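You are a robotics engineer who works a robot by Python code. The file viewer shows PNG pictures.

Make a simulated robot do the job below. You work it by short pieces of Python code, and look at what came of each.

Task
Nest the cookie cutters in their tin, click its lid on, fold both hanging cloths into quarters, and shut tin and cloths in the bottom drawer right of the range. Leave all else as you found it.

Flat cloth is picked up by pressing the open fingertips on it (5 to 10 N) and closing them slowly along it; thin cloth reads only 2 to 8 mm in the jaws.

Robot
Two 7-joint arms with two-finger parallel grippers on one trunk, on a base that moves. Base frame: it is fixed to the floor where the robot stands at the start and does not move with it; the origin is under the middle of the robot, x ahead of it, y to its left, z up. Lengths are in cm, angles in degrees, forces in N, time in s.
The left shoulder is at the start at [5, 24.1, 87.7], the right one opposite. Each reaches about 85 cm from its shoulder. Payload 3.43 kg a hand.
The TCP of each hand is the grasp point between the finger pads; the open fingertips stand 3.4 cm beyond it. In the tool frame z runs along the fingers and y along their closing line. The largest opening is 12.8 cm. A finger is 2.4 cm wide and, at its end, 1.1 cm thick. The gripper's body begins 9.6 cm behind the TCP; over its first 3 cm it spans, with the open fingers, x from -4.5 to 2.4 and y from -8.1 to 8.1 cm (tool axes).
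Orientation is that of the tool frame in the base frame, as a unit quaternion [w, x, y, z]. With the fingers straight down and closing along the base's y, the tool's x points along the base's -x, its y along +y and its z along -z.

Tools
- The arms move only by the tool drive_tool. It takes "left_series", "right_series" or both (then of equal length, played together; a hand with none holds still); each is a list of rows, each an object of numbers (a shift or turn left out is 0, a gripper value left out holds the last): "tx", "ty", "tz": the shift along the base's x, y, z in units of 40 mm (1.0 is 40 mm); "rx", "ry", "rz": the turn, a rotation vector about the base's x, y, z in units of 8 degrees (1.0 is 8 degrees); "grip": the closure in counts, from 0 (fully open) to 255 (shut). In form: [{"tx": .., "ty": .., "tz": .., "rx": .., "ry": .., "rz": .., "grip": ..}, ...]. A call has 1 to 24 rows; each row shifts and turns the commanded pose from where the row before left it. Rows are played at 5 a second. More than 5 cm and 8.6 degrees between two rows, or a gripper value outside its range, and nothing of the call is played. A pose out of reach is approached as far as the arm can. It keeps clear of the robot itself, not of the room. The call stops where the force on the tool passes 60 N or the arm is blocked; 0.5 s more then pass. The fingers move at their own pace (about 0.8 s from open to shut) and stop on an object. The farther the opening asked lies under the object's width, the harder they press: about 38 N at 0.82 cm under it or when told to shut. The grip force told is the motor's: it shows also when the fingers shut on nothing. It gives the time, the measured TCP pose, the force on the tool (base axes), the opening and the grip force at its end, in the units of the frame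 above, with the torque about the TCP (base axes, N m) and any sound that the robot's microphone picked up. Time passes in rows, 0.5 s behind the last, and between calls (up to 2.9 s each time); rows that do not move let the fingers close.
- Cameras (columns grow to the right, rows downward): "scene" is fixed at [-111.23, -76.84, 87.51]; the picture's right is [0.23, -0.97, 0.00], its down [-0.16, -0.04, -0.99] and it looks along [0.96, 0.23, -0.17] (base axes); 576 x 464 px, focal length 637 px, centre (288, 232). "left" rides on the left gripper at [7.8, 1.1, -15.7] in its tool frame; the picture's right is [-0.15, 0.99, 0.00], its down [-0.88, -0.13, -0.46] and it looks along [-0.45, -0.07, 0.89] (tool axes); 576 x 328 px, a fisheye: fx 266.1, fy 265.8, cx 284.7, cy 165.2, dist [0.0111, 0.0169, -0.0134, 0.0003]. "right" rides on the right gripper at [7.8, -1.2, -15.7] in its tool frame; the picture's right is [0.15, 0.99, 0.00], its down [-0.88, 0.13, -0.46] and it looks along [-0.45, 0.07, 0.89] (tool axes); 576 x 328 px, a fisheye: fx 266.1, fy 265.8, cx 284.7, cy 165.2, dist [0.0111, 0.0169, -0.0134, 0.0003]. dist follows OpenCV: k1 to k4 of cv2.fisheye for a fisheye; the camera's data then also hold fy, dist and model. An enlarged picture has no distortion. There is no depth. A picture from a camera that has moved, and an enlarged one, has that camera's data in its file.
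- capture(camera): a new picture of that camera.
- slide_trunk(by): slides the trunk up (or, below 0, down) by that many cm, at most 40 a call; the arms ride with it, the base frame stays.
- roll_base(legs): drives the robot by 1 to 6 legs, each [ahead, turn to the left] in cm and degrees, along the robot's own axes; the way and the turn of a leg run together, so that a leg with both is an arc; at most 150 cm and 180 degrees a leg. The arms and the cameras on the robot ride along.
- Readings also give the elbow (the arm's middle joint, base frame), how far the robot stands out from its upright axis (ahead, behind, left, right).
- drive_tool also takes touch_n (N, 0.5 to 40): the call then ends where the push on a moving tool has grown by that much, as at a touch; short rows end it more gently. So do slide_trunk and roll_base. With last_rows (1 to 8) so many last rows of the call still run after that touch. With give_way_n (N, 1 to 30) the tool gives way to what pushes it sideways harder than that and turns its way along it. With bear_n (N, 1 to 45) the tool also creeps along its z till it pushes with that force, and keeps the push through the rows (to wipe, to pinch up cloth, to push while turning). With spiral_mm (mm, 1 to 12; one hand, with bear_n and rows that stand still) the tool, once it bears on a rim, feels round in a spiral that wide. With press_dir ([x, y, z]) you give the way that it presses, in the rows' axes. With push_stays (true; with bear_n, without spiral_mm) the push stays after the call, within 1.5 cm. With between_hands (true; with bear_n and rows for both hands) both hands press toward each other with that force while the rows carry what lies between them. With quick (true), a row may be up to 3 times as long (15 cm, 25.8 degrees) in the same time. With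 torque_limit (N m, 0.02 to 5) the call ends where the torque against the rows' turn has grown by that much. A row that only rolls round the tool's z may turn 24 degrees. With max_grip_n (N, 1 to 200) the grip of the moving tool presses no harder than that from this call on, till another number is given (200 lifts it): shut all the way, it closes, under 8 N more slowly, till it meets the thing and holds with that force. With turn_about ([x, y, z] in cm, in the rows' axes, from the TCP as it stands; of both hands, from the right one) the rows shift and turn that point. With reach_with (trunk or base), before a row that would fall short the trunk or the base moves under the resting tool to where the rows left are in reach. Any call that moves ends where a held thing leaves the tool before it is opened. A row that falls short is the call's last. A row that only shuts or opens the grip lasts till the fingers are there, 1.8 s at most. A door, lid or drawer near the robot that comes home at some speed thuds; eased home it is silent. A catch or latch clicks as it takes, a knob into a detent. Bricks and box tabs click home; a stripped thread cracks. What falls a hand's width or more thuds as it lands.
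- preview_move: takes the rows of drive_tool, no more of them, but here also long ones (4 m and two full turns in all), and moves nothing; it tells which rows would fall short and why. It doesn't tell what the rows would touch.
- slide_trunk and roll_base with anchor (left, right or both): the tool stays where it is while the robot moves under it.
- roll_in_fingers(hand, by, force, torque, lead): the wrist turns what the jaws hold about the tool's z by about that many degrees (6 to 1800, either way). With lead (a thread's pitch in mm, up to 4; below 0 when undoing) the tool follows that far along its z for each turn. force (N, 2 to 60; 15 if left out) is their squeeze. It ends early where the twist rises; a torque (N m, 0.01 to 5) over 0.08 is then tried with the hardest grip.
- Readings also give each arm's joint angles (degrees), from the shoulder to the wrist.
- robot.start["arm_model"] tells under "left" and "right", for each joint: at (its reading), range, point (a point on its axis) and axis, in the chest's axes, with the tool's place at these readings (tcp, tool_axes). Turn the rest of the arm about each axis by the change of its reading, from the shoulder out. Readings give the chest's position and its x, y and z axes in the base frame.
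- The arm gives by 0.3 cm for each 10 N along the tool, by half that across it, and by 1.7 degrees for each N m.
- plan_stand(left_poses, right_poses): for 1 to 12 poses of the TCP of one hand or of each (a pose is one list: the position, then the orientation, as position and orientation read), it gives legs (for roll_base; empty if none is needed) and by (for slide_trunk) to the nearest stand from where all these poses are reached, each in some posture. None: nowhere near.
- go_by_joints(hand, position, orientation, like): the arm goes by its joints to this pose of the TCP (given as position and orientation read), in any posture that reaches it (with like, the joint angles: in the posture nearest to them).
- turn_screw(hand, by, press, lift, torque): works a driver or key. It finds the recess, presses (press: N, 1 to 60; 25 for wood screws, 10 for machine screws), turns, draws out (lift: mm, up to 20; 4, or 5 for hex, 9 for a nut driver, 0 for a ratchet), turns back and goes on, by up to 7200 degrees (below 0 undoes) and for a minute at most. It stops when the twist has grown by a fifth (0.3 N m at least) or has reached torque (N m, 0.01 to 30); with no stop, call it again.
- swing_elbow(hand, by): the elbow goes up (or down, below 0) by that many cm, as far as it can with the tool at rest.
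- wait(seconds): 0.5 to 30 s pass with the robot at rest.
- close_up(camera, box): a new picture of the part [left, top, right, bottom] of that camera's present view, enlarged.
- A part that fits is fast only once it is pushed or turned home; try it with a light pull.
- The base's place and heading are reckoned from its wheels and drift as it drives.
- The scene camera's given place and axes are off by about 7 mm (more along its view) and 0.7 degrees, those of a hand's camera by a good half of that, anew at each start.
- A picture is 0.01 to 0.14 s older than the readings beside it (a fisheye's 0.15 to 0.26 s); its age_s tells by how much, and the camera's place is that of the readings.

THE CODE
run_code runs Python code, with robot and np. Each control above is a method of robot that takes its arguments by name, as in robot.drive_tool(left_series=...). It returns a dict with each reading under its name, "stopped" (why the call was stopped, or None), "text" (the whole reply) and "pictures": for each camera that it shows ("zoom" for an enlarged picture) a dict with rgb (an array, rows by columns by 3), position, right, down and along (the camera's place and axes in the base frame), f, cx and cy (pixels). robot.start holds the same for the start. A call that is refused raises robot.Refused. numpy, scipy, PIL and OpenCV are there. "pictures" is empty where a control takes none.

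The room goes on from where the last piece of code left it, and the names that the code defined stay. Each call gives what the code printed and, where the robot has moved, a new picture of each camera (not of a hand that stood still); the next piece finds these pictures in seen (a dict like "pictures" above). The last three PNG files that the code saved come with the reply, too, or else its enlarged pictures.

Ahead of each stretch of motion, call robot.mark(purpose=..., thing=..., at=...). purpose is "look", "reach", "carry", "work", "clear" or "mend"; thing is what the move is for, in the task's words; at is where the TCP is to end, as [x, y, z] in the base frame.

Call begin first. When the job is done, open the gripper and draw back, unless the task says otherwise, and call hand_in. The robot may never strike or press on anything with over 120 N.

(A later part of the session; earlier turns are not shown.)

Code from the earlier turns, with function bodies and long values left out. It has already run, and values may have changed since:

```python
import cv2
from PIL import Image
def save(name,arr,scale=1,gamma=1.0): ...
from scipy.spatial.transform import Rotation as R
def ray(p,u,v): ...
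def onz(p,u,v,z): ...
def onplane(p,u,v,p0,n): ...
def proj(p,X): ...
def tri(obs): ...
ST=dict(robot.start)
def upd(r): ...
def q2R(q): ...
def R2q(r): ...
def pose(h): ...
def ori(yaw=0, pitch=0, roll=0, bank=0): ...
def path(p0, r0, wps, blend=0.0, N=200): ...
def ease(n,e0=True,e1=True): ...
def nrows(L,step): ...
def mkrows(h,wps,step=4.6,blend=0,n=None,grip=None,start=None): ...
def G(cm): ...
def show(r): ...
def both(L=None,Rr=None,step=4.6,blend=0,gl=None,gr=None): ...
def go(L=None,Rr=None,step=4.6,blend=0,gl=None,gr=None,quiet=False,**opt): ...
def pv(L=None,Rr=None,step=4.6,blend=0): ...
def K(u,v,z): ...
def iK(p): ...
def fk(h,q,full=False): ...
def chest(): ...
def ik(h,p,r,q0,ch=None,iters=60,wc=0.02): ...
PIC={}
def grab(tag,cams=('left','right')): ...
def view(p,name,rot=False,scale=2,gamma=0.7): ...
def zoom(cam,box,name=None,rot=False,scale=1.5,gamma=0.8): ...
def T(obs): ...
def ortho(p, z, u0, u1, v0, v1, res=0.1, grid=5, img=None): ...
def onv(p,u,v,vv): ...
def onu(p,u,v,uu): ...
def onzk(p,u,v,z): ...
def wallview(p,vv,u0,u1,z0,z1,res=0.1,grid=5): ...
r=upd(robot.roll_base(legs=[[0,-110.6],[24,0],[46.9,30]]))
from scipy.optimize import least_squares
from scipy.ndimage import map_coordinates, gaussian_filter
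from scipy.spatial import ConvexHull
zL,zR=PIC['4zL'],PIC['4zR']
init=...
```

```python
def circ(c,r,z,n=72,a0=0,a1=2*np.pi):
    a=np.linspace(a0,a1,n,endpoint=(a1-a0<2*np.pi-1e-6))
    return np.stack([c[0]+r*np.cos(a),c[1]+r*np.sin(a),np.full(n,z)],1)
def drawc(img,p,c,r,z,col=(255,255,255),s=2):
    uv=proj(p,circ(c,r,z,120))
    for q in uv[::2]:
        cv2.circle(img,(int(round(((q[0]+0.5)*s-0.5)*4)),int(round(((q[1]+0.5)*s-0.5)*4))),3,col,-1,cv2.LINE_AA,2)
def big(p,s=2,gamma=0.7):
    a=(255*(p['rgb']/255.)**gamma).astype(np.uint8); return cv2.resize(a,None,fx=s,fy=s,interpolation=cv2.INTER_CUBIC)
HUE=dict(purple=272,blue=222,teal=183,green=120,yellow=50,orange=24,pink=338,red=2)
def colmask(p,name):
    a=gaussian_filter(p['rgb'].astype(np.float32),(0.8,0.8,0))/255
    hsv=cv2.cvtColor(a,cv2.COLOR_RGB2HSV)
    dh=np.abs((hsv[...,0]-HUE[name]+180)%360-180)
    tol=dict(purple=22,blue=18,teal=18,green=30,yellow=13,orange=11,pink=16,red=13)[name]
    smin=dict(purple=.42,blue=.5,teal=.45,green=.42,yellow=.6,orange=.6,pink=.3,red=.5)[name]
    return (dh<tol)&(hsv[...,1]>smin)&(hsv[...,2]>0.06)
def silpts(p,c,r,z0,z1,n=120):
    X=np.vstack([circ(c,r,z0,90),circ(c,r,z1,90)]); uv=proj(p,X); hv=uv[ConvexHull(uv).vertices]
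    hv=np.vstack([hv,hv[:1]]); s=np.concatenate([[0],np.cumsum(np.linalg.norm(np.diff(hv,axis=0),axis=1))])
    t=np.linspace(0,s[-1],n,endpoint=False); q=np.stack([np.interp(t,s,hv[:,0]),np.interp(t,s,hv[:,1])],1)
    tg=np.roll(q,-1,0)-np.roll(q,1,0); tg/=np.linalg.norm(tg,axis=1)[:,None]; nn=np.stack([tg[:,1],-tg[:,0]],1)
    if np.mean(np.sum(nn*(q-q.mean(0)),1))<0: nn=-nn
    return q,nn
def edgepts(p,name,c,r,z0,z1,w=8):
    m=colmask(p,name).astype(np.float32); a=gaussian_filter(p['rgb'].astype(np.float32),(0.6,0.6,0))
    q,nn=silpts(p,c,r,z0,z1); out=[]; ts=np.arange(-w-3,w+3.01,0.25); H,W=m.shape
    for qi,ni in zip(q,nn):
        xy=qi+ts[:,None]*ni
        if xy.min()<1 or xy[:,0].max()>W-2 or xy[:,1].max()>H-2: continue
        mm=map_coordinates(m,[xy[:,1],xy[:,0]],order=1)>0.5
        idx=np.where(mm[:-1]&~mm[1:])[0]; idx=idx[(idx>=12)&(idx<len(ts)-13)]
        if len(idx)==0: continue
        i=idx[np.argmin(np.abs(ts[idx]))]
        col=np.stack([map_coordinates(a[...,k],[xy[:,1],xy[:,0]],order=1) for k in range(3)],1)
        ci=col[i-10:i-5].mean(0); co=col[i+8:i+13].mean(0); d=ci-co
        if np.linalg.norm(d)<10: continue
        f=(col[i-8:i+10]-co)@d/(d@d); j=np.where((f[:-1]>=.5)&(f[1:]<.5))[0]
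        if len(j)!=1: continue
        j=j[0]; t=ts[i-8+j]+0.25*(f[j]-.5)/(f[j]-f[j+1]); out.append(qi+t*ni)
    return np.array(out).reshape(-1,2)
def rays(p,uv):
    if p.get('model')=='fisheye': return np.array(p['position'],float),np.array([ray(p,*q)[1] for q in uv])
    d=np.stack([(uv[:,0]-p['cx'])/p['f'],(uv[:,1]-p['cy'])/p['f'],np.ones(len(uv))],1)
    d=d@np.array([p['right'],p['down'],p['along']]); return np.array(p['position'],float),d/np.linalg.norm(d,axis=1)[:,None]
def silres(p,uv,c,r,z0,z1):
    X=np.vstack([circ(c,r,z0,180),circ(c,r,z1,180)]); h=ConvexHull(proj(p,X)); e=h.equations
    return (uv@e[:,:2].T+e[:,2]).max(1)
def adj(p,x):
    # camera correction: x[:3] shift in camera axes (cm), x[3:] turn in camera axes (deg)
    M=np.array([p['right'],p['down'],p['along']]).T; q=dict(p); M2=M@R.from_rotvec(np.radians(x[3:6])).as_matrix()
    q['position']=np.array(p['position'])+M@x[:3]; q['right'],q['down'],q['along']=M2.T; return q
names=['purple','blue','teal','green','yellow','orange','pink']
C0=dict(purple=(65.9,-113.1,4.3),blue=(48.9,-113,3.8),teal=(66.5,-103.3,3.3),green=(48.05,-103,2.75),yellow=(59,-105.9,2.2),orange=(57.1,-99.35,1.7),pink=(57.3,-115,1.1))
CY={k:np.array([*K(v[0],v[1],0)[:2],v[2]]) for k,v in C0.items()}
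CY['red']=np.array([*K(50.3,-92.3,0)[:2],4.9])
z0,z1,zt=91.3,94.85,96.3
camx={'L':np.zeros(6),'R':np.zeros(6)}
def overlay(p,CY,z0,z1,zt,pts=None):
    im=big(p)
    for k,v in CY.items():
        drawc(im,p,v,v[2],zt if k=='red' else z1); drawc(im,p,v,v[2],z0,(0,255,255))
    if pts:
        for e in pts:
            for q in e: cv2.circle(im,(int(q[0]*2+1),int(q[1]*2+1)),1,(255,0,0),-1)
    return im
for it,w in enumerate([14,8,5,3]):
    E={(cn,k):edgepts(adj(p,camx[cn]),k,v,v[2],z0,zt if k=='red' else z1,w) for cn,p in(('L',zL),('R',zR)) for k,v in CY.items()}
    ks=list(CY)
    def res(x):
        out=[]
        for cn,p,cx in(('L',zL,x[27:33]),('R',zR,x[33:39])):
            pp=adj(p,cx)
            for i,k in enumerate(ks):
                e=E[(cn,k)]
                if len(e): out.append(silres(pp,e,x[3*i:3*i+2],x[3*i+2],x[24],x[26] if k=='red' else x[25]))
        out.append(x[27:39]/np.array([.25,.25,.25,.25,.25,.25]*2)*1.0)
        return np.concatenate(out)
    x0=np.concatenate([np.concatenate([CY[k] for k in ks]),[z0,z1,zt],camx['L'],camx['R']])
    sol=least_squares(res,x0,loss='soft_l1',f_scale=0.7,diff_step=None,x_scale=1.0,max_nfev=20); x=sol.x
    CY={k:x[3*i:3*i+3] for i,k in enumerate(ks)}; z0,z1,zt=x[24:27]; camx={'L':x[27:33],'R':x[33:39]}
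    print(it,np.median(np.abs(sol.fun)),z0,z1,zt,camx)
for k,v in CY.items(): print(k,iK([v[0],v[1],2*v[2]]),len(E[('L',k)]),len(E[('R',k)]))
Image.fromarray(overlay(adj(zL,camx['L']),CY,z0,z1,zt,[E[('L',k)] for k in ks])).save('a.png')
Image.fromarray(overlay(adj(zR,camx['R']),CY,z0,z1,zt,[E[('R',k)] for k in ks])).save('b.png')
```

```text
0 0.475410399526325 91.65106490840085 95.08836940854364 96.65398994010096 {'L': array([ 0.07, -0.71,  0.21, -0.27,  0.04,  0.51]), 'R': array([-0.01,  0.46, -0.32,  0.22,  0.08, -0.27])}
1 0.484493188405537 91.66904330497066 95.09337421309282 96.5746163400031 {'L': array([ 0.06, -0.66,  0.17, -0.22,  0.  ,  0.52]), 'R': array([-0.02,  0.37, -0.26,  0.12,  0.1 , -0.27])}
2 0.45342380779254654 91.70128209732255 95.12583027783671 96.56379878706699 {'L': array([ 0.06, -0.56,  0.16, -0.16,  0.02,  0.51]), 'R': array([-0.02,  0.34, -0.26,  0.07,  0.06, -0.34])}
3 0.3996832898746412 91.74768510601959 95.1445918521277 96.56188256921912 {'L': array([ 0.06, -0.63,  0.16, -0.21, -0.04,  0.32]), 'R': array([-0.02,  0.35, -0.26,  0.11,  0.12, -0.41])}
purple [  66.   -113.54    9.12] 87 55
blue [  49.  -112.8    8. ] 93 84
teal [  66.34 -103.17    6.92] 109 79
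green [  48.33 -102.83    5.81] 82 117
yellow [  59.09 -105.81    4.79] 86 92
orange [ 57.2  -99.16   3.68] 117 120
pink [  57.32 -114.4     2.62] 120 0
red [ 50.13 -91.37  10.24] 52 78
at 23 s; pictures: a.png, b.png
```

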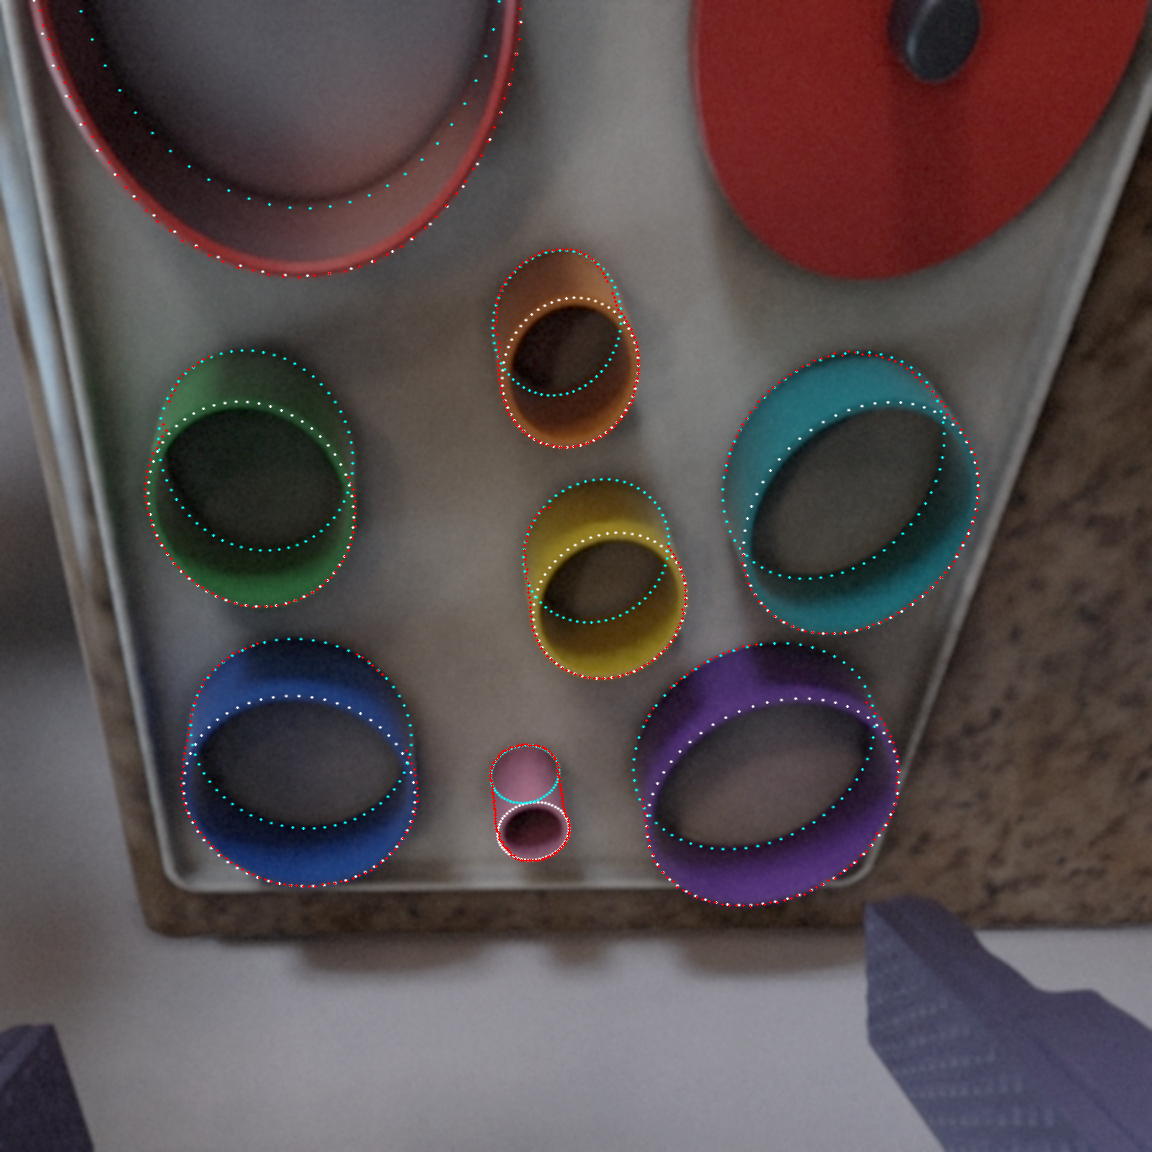

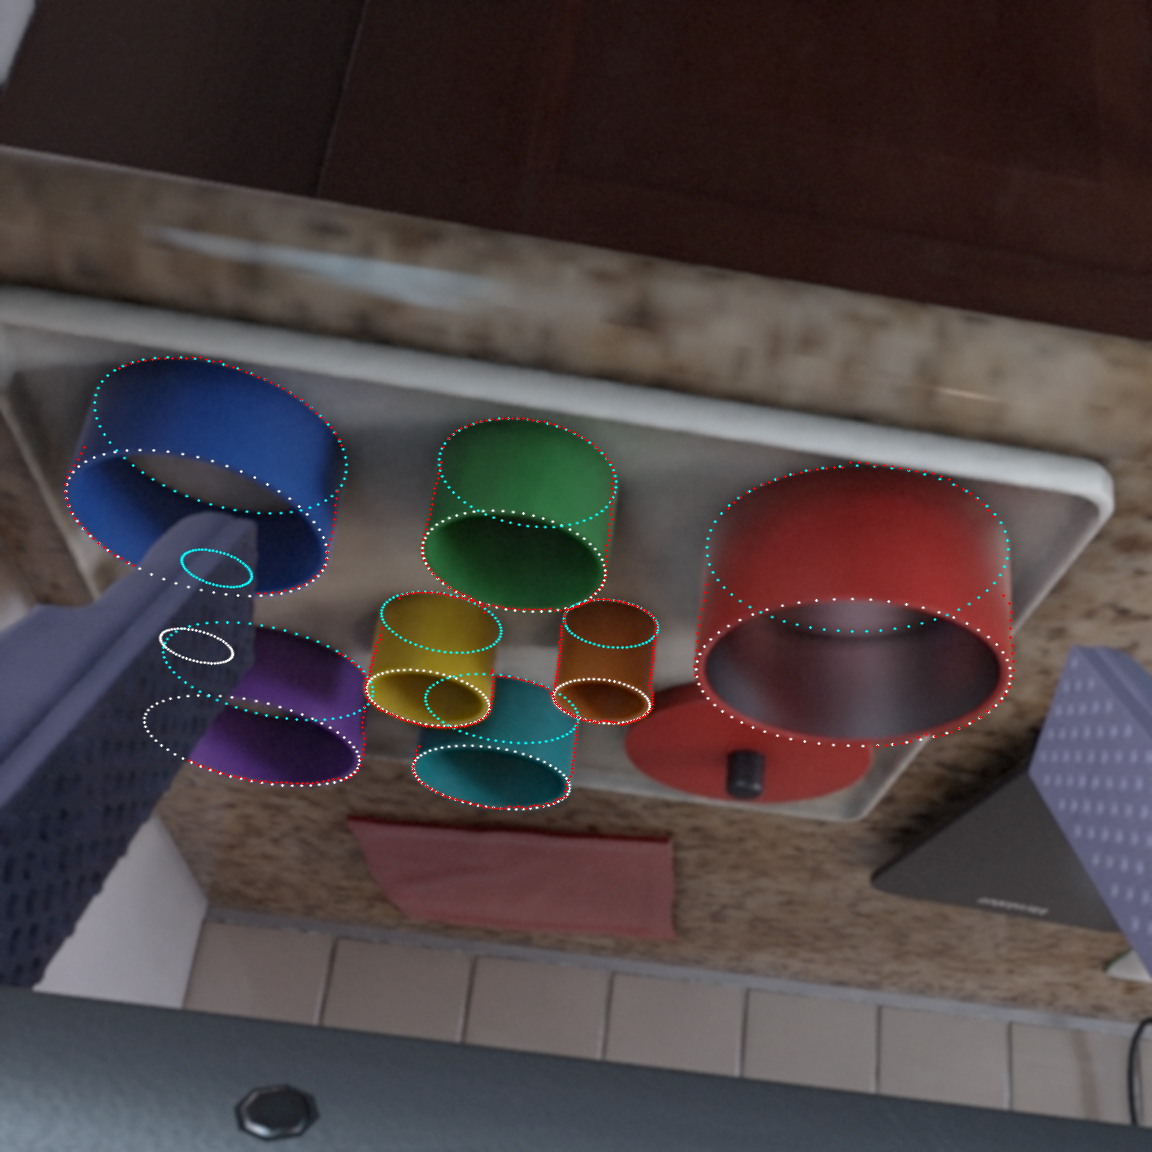

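```python
def toolpts(h,X,ps=None):
    p,r=ps if ps is not None else pose(h); return p+r.apply(np.array(X,float))
def fingerbox(h,w=None,ps=None,zb=0.0):
    w=ST[h+'_opening'] if w is None else w
    segs=[]
    for s in(-1,1):
        c=[(x,s*(w/2+t),z) for z in(3.4,zb) for x,t in((1.2,0),(1.2,1.1),(-1.2,1.1),(-1.2,0))]
        c=toolpts(h,c,ps)
        for i in range(4): segs+= [(c[i],c[(i+1)%4]),(c[i],c[i+4])]
    return segs
def drawsegs(im,p,segs,s=2,col=(0,255,0)):
    for a,b in segs:
        uv=proj(p,np.linspace(a,b,8)); uv=((uv+.5)*s-.5)
        cv2.polylines(im,[np.round(uv*8).astype(np.int32)],False,col,1,cv2.LINE_AA,3)
f1=zoom('left',[160,120,230,190]); f2=zoom('left',[345,100,415,170])
ims=[]
for p in(f1,f2):
    im=big(p,1,0.5); drawsegs(im,p,fingerbox('left'),1); drawsegs(im,adj(p,camx['L']),fingerbox('left'),1,(255,0,0)); ims.append(im)
f3=zoom('right',[170,100,240,170]); f4=zoom('right',[345,120,415,190])
for p in(f3,f4):
    im=big(p,1,0.5); drawsegs(im,p,fingerbox('right'),1); drawsegs(im,adj(p,camx['R']),fingerbox('right'),1,(255,0,0)); ims.append(im)
Image.fromarray(np.vstack([np.hstack(ims[:2]),np.hstack(ims[2:])])).save('a.png')
f5=zoom('left',[0,10,130,170]); im=big(f5,2,0.5); drawsegs(im,f5,fingerbox('right'),2); drawsegs(im,adj(f5,camx['L']),fingerbox('right'),2,(255,0,0)); Image.fromarray(im).save('b.png')
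```

```text
at 23 s; pictures: a.png, b.png
```

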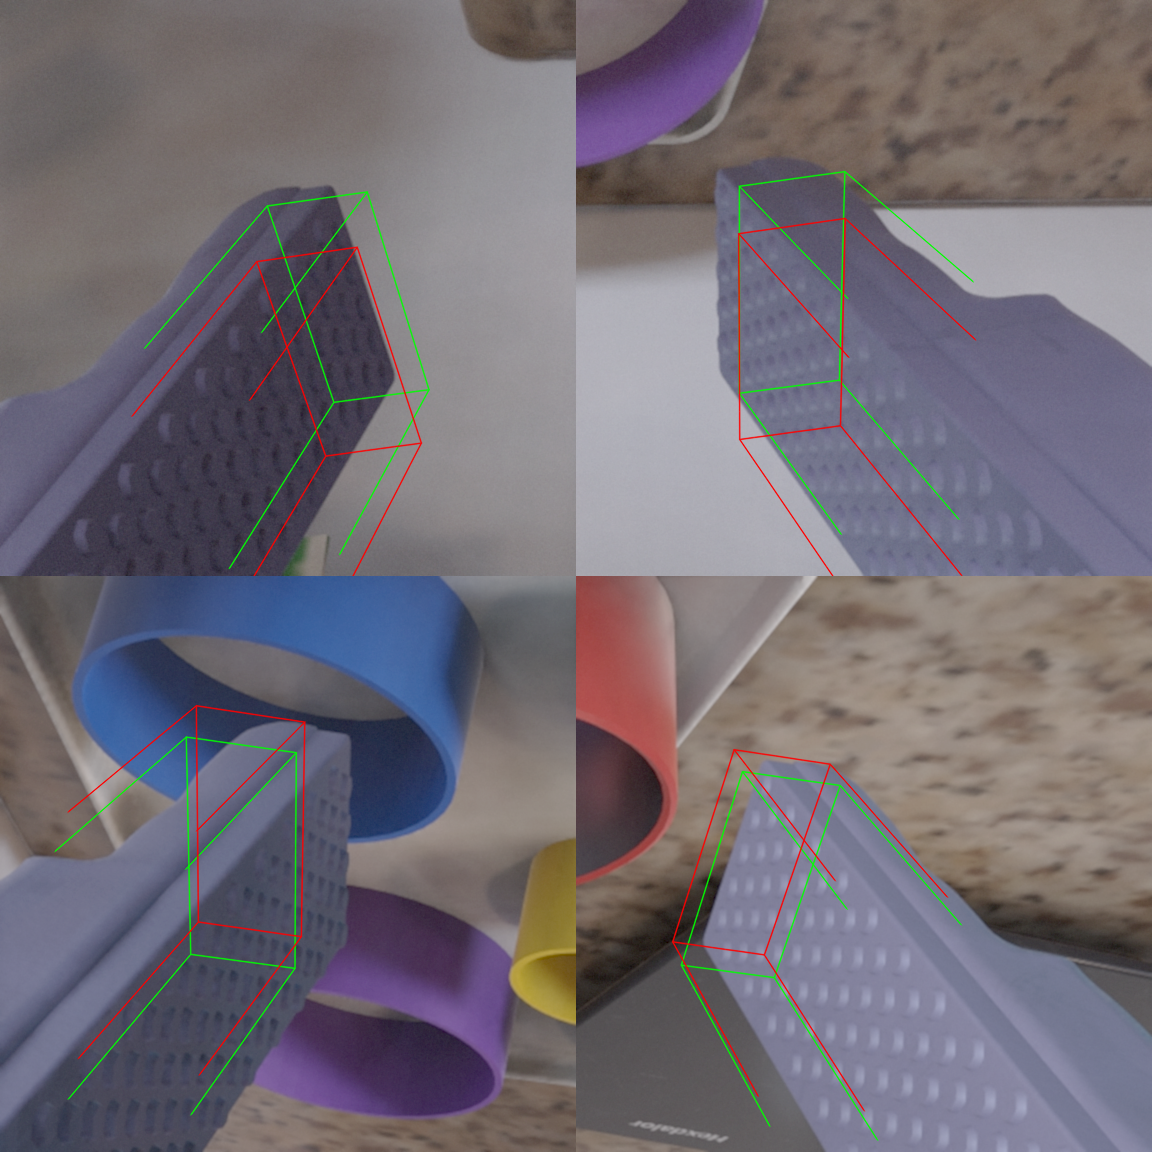

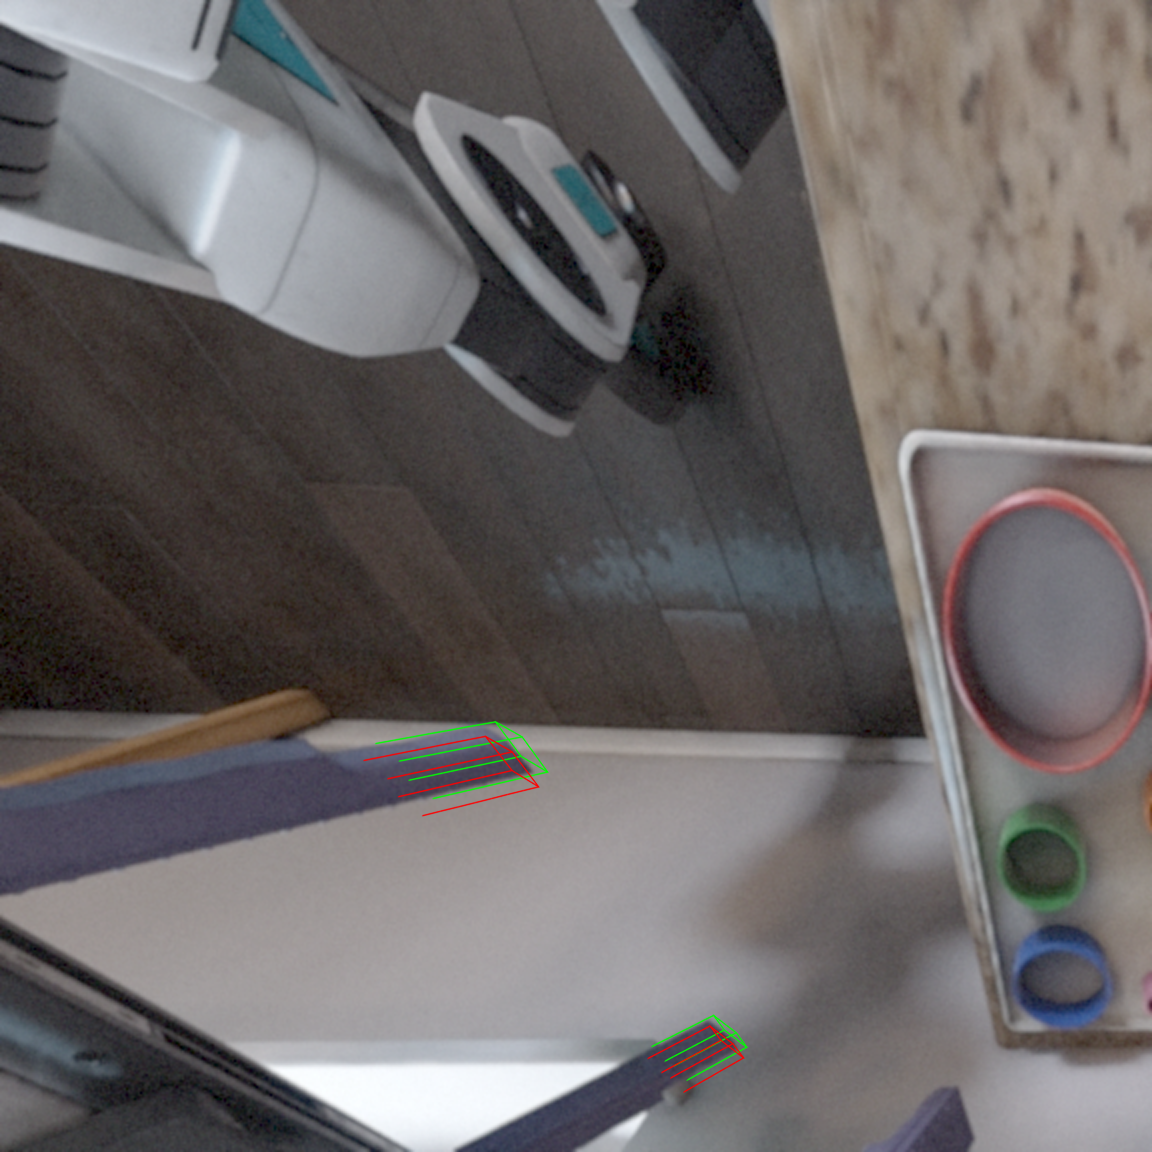

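```python
FT=[]  # (cam, picture, world point, pixel)
for cn,h,p,s,obs in(('L','left',f1,-1,[(1.2,334,184),(-1.2,397,382)]),('L','left',f2,1,[(1.2,141,168),(-1.2,144,375)]),('R','right',f3,-1,[(1.2,350,157),(-1.2,346,369)]),('R','right',f4,1,[(1.2,187,184),(-1.2,128,368)])):
    for x,a,b in obs: FT.append((cn,p,toolpts(h,[x,s*6.41,3.4]),np.array([a,b]),3.0))
FT.append(('L',f5,toolpts('right',[-1.2,6.41,3.4]),np.array([537,772])/2,1.0))
PIC['4zL3']=zoom('left',[190,0,300,40])
VIEWS=[('L',zL,list(CY)),('R',zR,list(CY)),('L',f5,['red','green','blue'])]
def BA(ws=(5,3),verbose=True):
    global CY,z0,z1,zt,camx
    ks=list(CY); n=3*len(ks)
    for w in ws:
        E=[{k:edgepts(adj(p,camx[cn]),k,CY[k],CY[k][2],z0,zt if k=='red' else z1,w) for k in kk} for cn,p,kk in VIEWS]
        def res(x):
            out=[]; cx={'L':x[n+3:n+9],'R':x[n+9:n+15]}
            for (cn,p,kk),e in zip(VIEWS,E):
                pp=adj(p,cx[cn])
                for k in kk:
                    i=ks.index(k)
                    if len(e[k]): out.append(0.5*(silres(pp,e[k][::2],x[3*i:3*i+2],x[3*i+2],x[n],x[n+2] if k=='red' else x[n+1])-x[-1]))
            for cn,p,X,uv,sg in FT: out.append((proj(adj(p,cx[cn]),X)-uv)/sg)
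            out.append(x[n+3:n+15]/0.3); out.append([x[-1]/0.5])
            return np.concatenate(out)
        x0=np.concatenate([np.concatenate([CY[k] for k in ks]),[z0,z1,zt],camx['L'],camx['R'],[0.3]])
        sol=least_squares(res,x0,loss='soft_l1',f_scale=1.0,max_nfev=15); x=sol.x
        CY={k:x[3*i:3*i+3] for i,k in enumerate(ks)}; z0,z1,zt=x[n:n+3]; camx={'L':x[n+3:n+9],'R':x[n+9:n+15]}
    print('med',np.median(np.abs(sol.fun)),'z',round(z0,2),round(z1,2),round(zt,2),camx,'bias',x[-1])
    print('ft',[(proj(adj(p,camx[cn]),X)-uv).round(1).tolist() for cn,p,X,uv,sg in FT])
    for k,v in CY.items(): print(k,iK([v[0],v[1],2*v[2]]))
    return E
E=BA((8,5,3))
```

```text
med 0.2242556485606888 z 91.64 95.15 96.52 {'L': array([ 0.37,  0.19,  0.21,  0.23, -0.26,  0.39]), 'R': array([-0.4 ,  0.24, -0.52, -0.04,  0.01, -0.31])} bias -0.8532166236976546
ft [[0.0, -0.5], [2.4, 1.4], [-0.7, -1.2], [-0.4, 2.2], [1.0, 0.7], [-0.2, -0.1], [0.5, -4.0], [-2.3, 1.5], [-0.9, -0.5]]
purple [  66.3  -114.14    9.33]
blue [  49.1  -113.35    8.19]
teal [  66.7  -103.69    7.11]
green [  48.44 -103.3     5.96]
yellow [  59.34 -106.33    4.97]
orange [ 57.46 -99.61   3.83]
pink [  57.52 -114.99    2.76]
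red [ 50.32 -91.71  10.5 ]
at 23 s; pictures: 045_zoom.png
```

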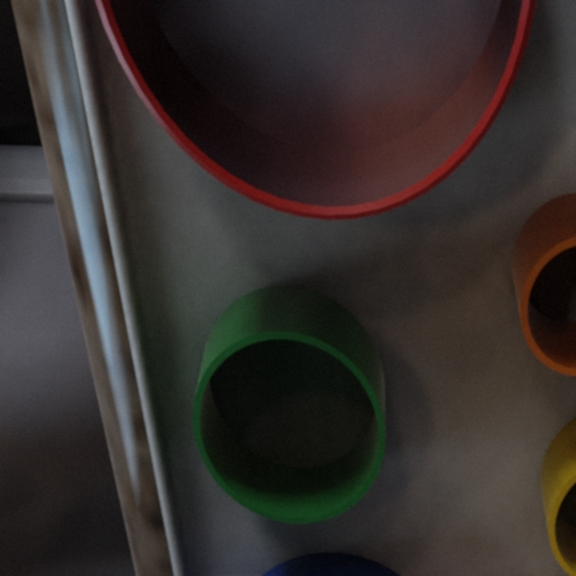

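```python
def A(p,cn): return adj(p,camx[cn])
PIC['4zR2']=zoom('right',[0,40,140,250],'a.png',False,2)
PIC['4zL4']=zoom('left',[30,160,210,300],'b.png',False,2)
PIC['4zL5']=zoom('left',[220,150,420,250],'c.png',False,2)
```

```text
at 23 s; pictures: a.png, b.png, c.png
```

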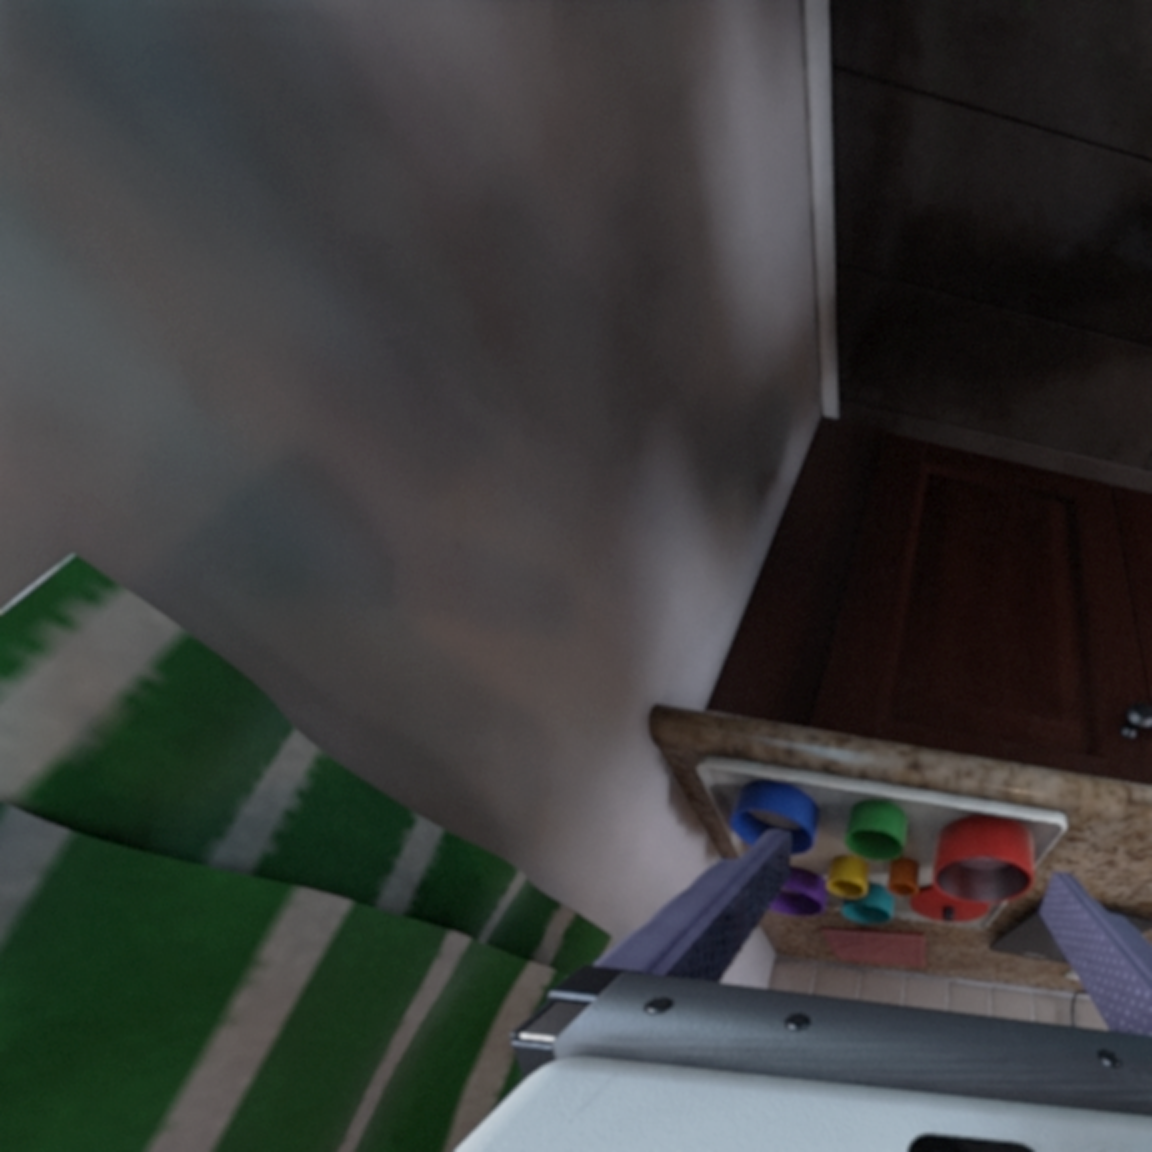

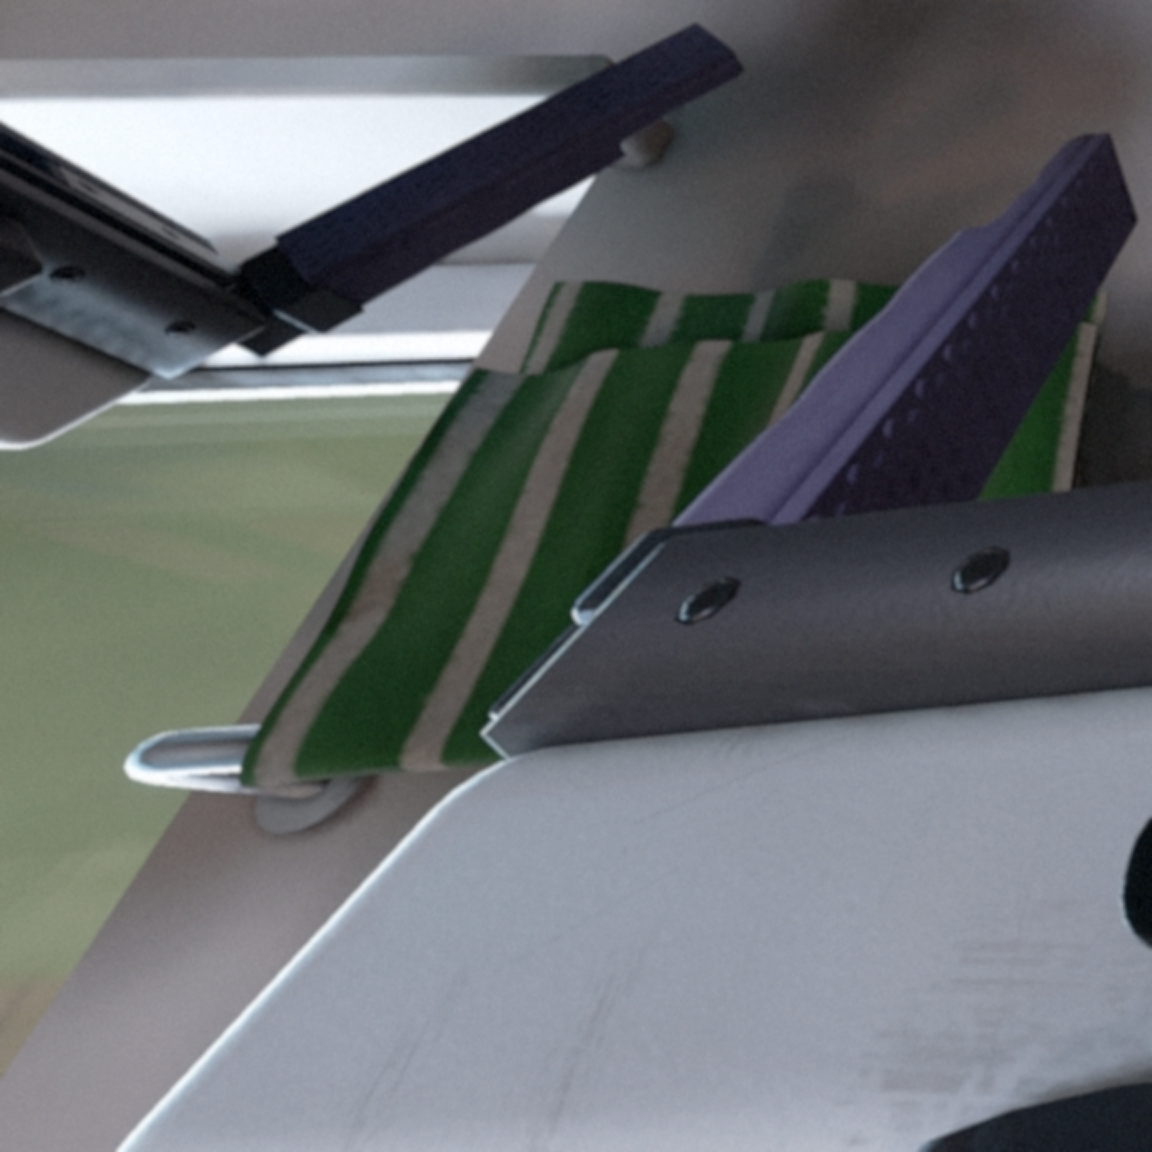

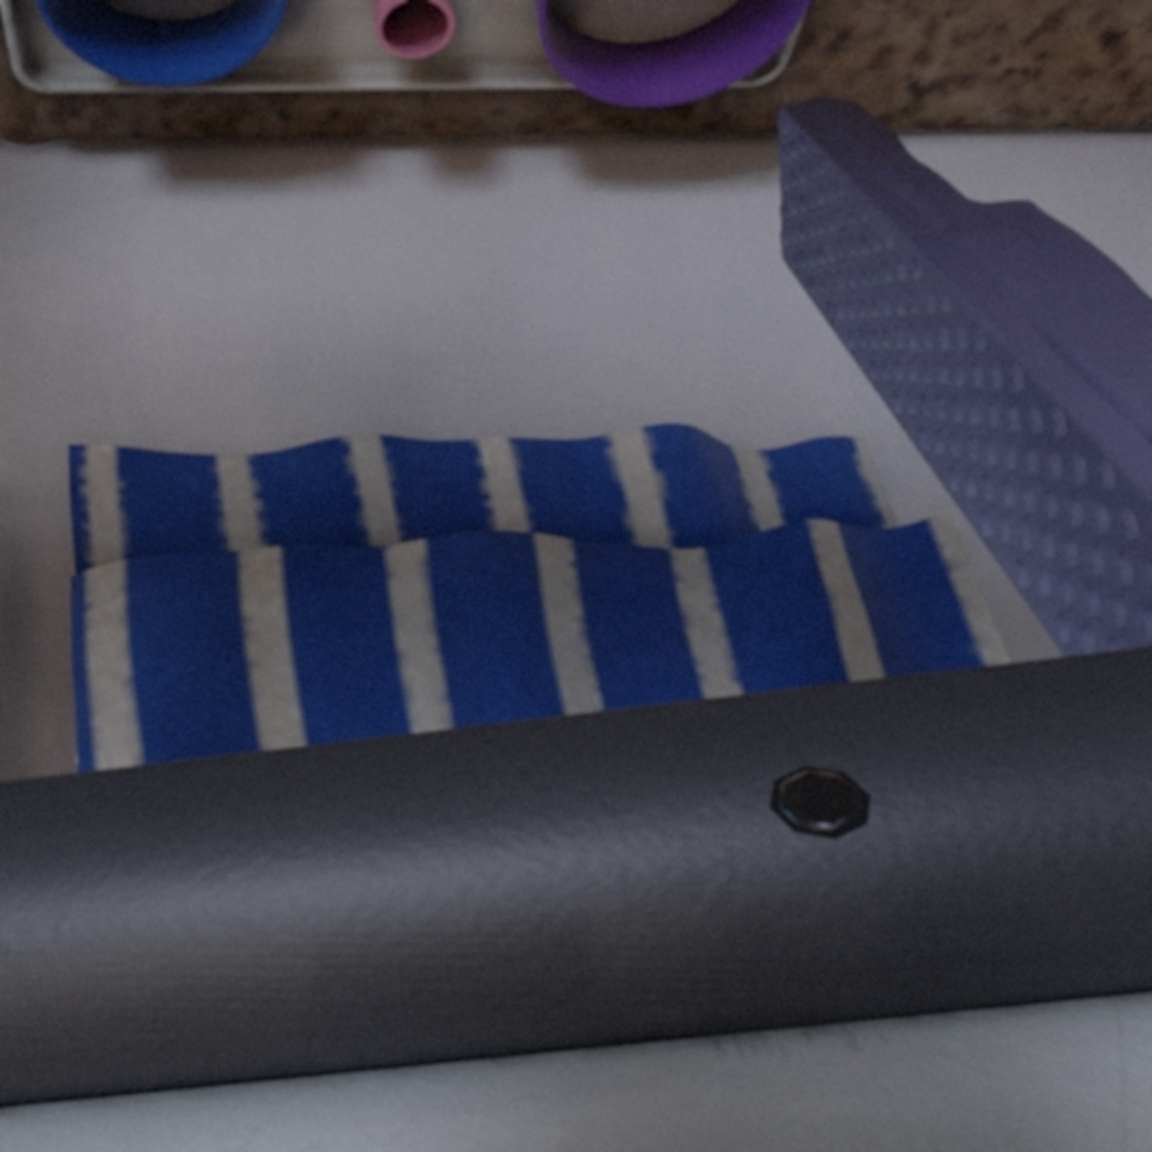

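```python
a=A(PIC['4zR2'],'R');b=A(PIC['4zL4'],'L');c=A(PIC['4zL5'],'L')
def H(p,x,y): return (p,x/2-0.25,y/2-0.25)
print('g low near',T([H(a,76,553),H(b,552,283)]))
print('g low s2',T([H(a,305,738),H(b,672,293)]))
print('g low s3',T([H(a,428,822),H(b,765,290)]))
print('g low s4',T([H(a,522,875),H(b,842,280)]))
print('g front s1',T([H(a,70,830),H(b,520,373)]))
print('g front s2',T([H(a,325,893),H(b,605,352)]))
print('g front s3',T([H(a,460,935),H(b,712,341)]))
print('g front s4',T([H(a,543,965),H(b,812,334)]))
print('wall line',onzk(c,20/2,142/2,91.3),onzk(c,1100/2,132/2,91.3))
print('wall corner',T([H(a,775,958),(A(PIC['4L'],'L'),477,125)]))
print('counter corner',T([H(a,651,722),H(A(zL,'L'),148,928)]))
for v in(-115,-116,-117):
    print(v,'blue',onv(c,70/2,446/2,v),onv(c,880/2,438/2,v),onv(c,72/2,578/2,v),onv(c,953/2,518/2,v),'rail',onv(b,130/2,767/2,v),onv(b,245/2,785/2,v))
```

```text
g low near (array([  18.4 , -117.69,  109.66]), [0.1, 0.1])
g low s2 (array([  22.9 , -118.42,  109.93]), [0.06, 0.06])
g low s3 (array([  26.78, -118.39,  110.04]), [0.01, 0.01])
g low s4 (array([  30.41, -117.58,  110.21]), [0.0, 0.0])
g front s1 (array([  20.28, -116.82,  114.52]), [0.06, 0.06])
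g front s2 (array([  23.6 , -116.15,  114.15]), [0.05, 0.05])
g front s3 (array([  27.47, -116.03,  113.92]), [0.04, 0.04])
g front s4 (array([  31.29, -115.77,  113.91]), [0.06, 0.06])
wall line [  42.81 -123.34   91.3 ] [  87.44 -123.92   91.3 ]
wall corner (array([ 108.6 , -124.07,   91.33]), [0.51, 0.51])
counter corner (array([  41.64, -123.49,   90.36]), [0.12, 0.12])
-115 blue [  47.03 -115.    111.95] [  68.3  -115.    112.57] [  47.31 -115.    115.83] [  69.42 -115.    115.11] rail [  18.3  -115.    127.55] [  21.63 -115.    128.18]
-116 blue [  46.86 -116.    111.24] [  68.85 -116.    111.89] [  47.15 -116.    115.25] [  70.02 -116.    114.51] rail [  17.16 -116.    127.37] [  20.6  -116.    128.02]
-117 blue [  46.69 -117.    110.53] [  69.41 -117.    111.2 ] [  46.99 -117.    114.67] [  70.61 -117.    113.91] rail [  16.02 -117.    127.19] [  19.58 -117.    127.86]
at 23 s; pictures: none, as the robot has not moved
```

```python
def O(yaw=0,pitch=0,roll=0,bank=0): return ori(yaw-20.6,pitch,roll,bank)
def tip(p,r):
    # pose of the TCP for a fingertip-centre position p (base frame)
    return (np.array(p,float)-r.apply([0,0,3.4]),r)
def tipK(u,v,z,r): return tip(K(u,v,z),r)
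def tipnow(h): return iK(toolpts(h,[0,0,3.4]))
def mark(purpose,thing,ps): robot.mark(purpose=purpose,thing=thing,at=[round(float(x),1) for x in ps[0]])
def CK(k): return iK([CY[k][0],CY[k][1],0])[:2]
RC=O(-90,20)
u,v=CK('purple')
w=[tipK(u-2,v+5,105,RC),tipK(u,v+0.3,z1+3.0,RC)]
pv(w,blend=4)
pv([w[-1],tipK(u,v-0.3,z1-1,RC),tipK(u,v,101,RC),tipK(50.3,-92,101,RC),tipK(50.3,-92,97,RC)])
```

```text
8 rows: every row is in reach
17 rows: every row is in reach
at 23 s; pictures: scene
```

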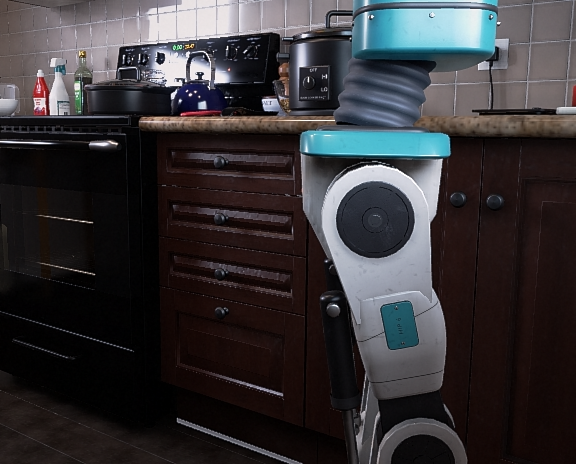

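```python
mark('reach','purple cookie cutter',tipK(u,v-0.3,z1-1,RC))
r=go(w,blend=4,gl=G(9.2+1.6))
def box_around(p,Xs,m=8):
    uv=proj(p,np.array(Xs)); lo=uv.min(0)-m; hi=uv.max(0)+m
    return [max(0,lo[0]),max(0,lo[1]),min(576,hi[0]),min(328,hi[1])]
def zoomat(cam,c,rad,zs,name=None,scale=2):
    p=robot.capture(camera=cam)['pictures'][cam]
    Xs=np.vstack([circ(c,rad,z,24) for z in zs])
    return zoom(cam,box_around(p,Xs,2),name,False,scale)
PIC['5a']=zoomat('left',CY['purple'],7,(z0,z1),'a.png')
PIC['5b']=zoom('left',[100,0,420,130],'b.png',False,2)
PIC['5c']=zoomat('right',CY['purple'],7,(z0,z1+5),'c.png')
print(tipnow('left'))
```

```text
t 25.5 stopped: None
left [22.44, -128.85, 101.31] [0.098, 0.81, 0.561, -0.143] F [-2.0, -1.5, 0.9] T [0.14, -0.3, 0.19] open 10.8 gf 0.1 j [80.9, 33.9, -69.9, 62.0, 77.7, -79.6, -4.4] elb [31.7, -92.3, 119.0]
right [-8.85, -103.47, 110.05] [0.336, 0.167, 0.925, -0.059] F [1.4, -1.7, -0.1] T [0.22, 0.27, 0.22] open 12.82 gf 0.0 j [-53.2, 137.2, 66.1, 137.6, 84.2, -39.0, 41.3] elb [-52.0, -99.1, 136.3]
{"left joints allow a turn about the tool's z of": [160.0, -180.0], 'trunk travel left (down, up)': [-39.8, 0.3], 'robot x, y, heading': [-12.3, -67.85, -80.5], 'stands out': [71.0, 28.0, 47.0, 51.0], 'chest position': [-12.72, -67.62, 122.54]}
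[  66.33 -113.88   98.11]
at 25 s; pictures: scene, left, a.png, b.png, c.png
```

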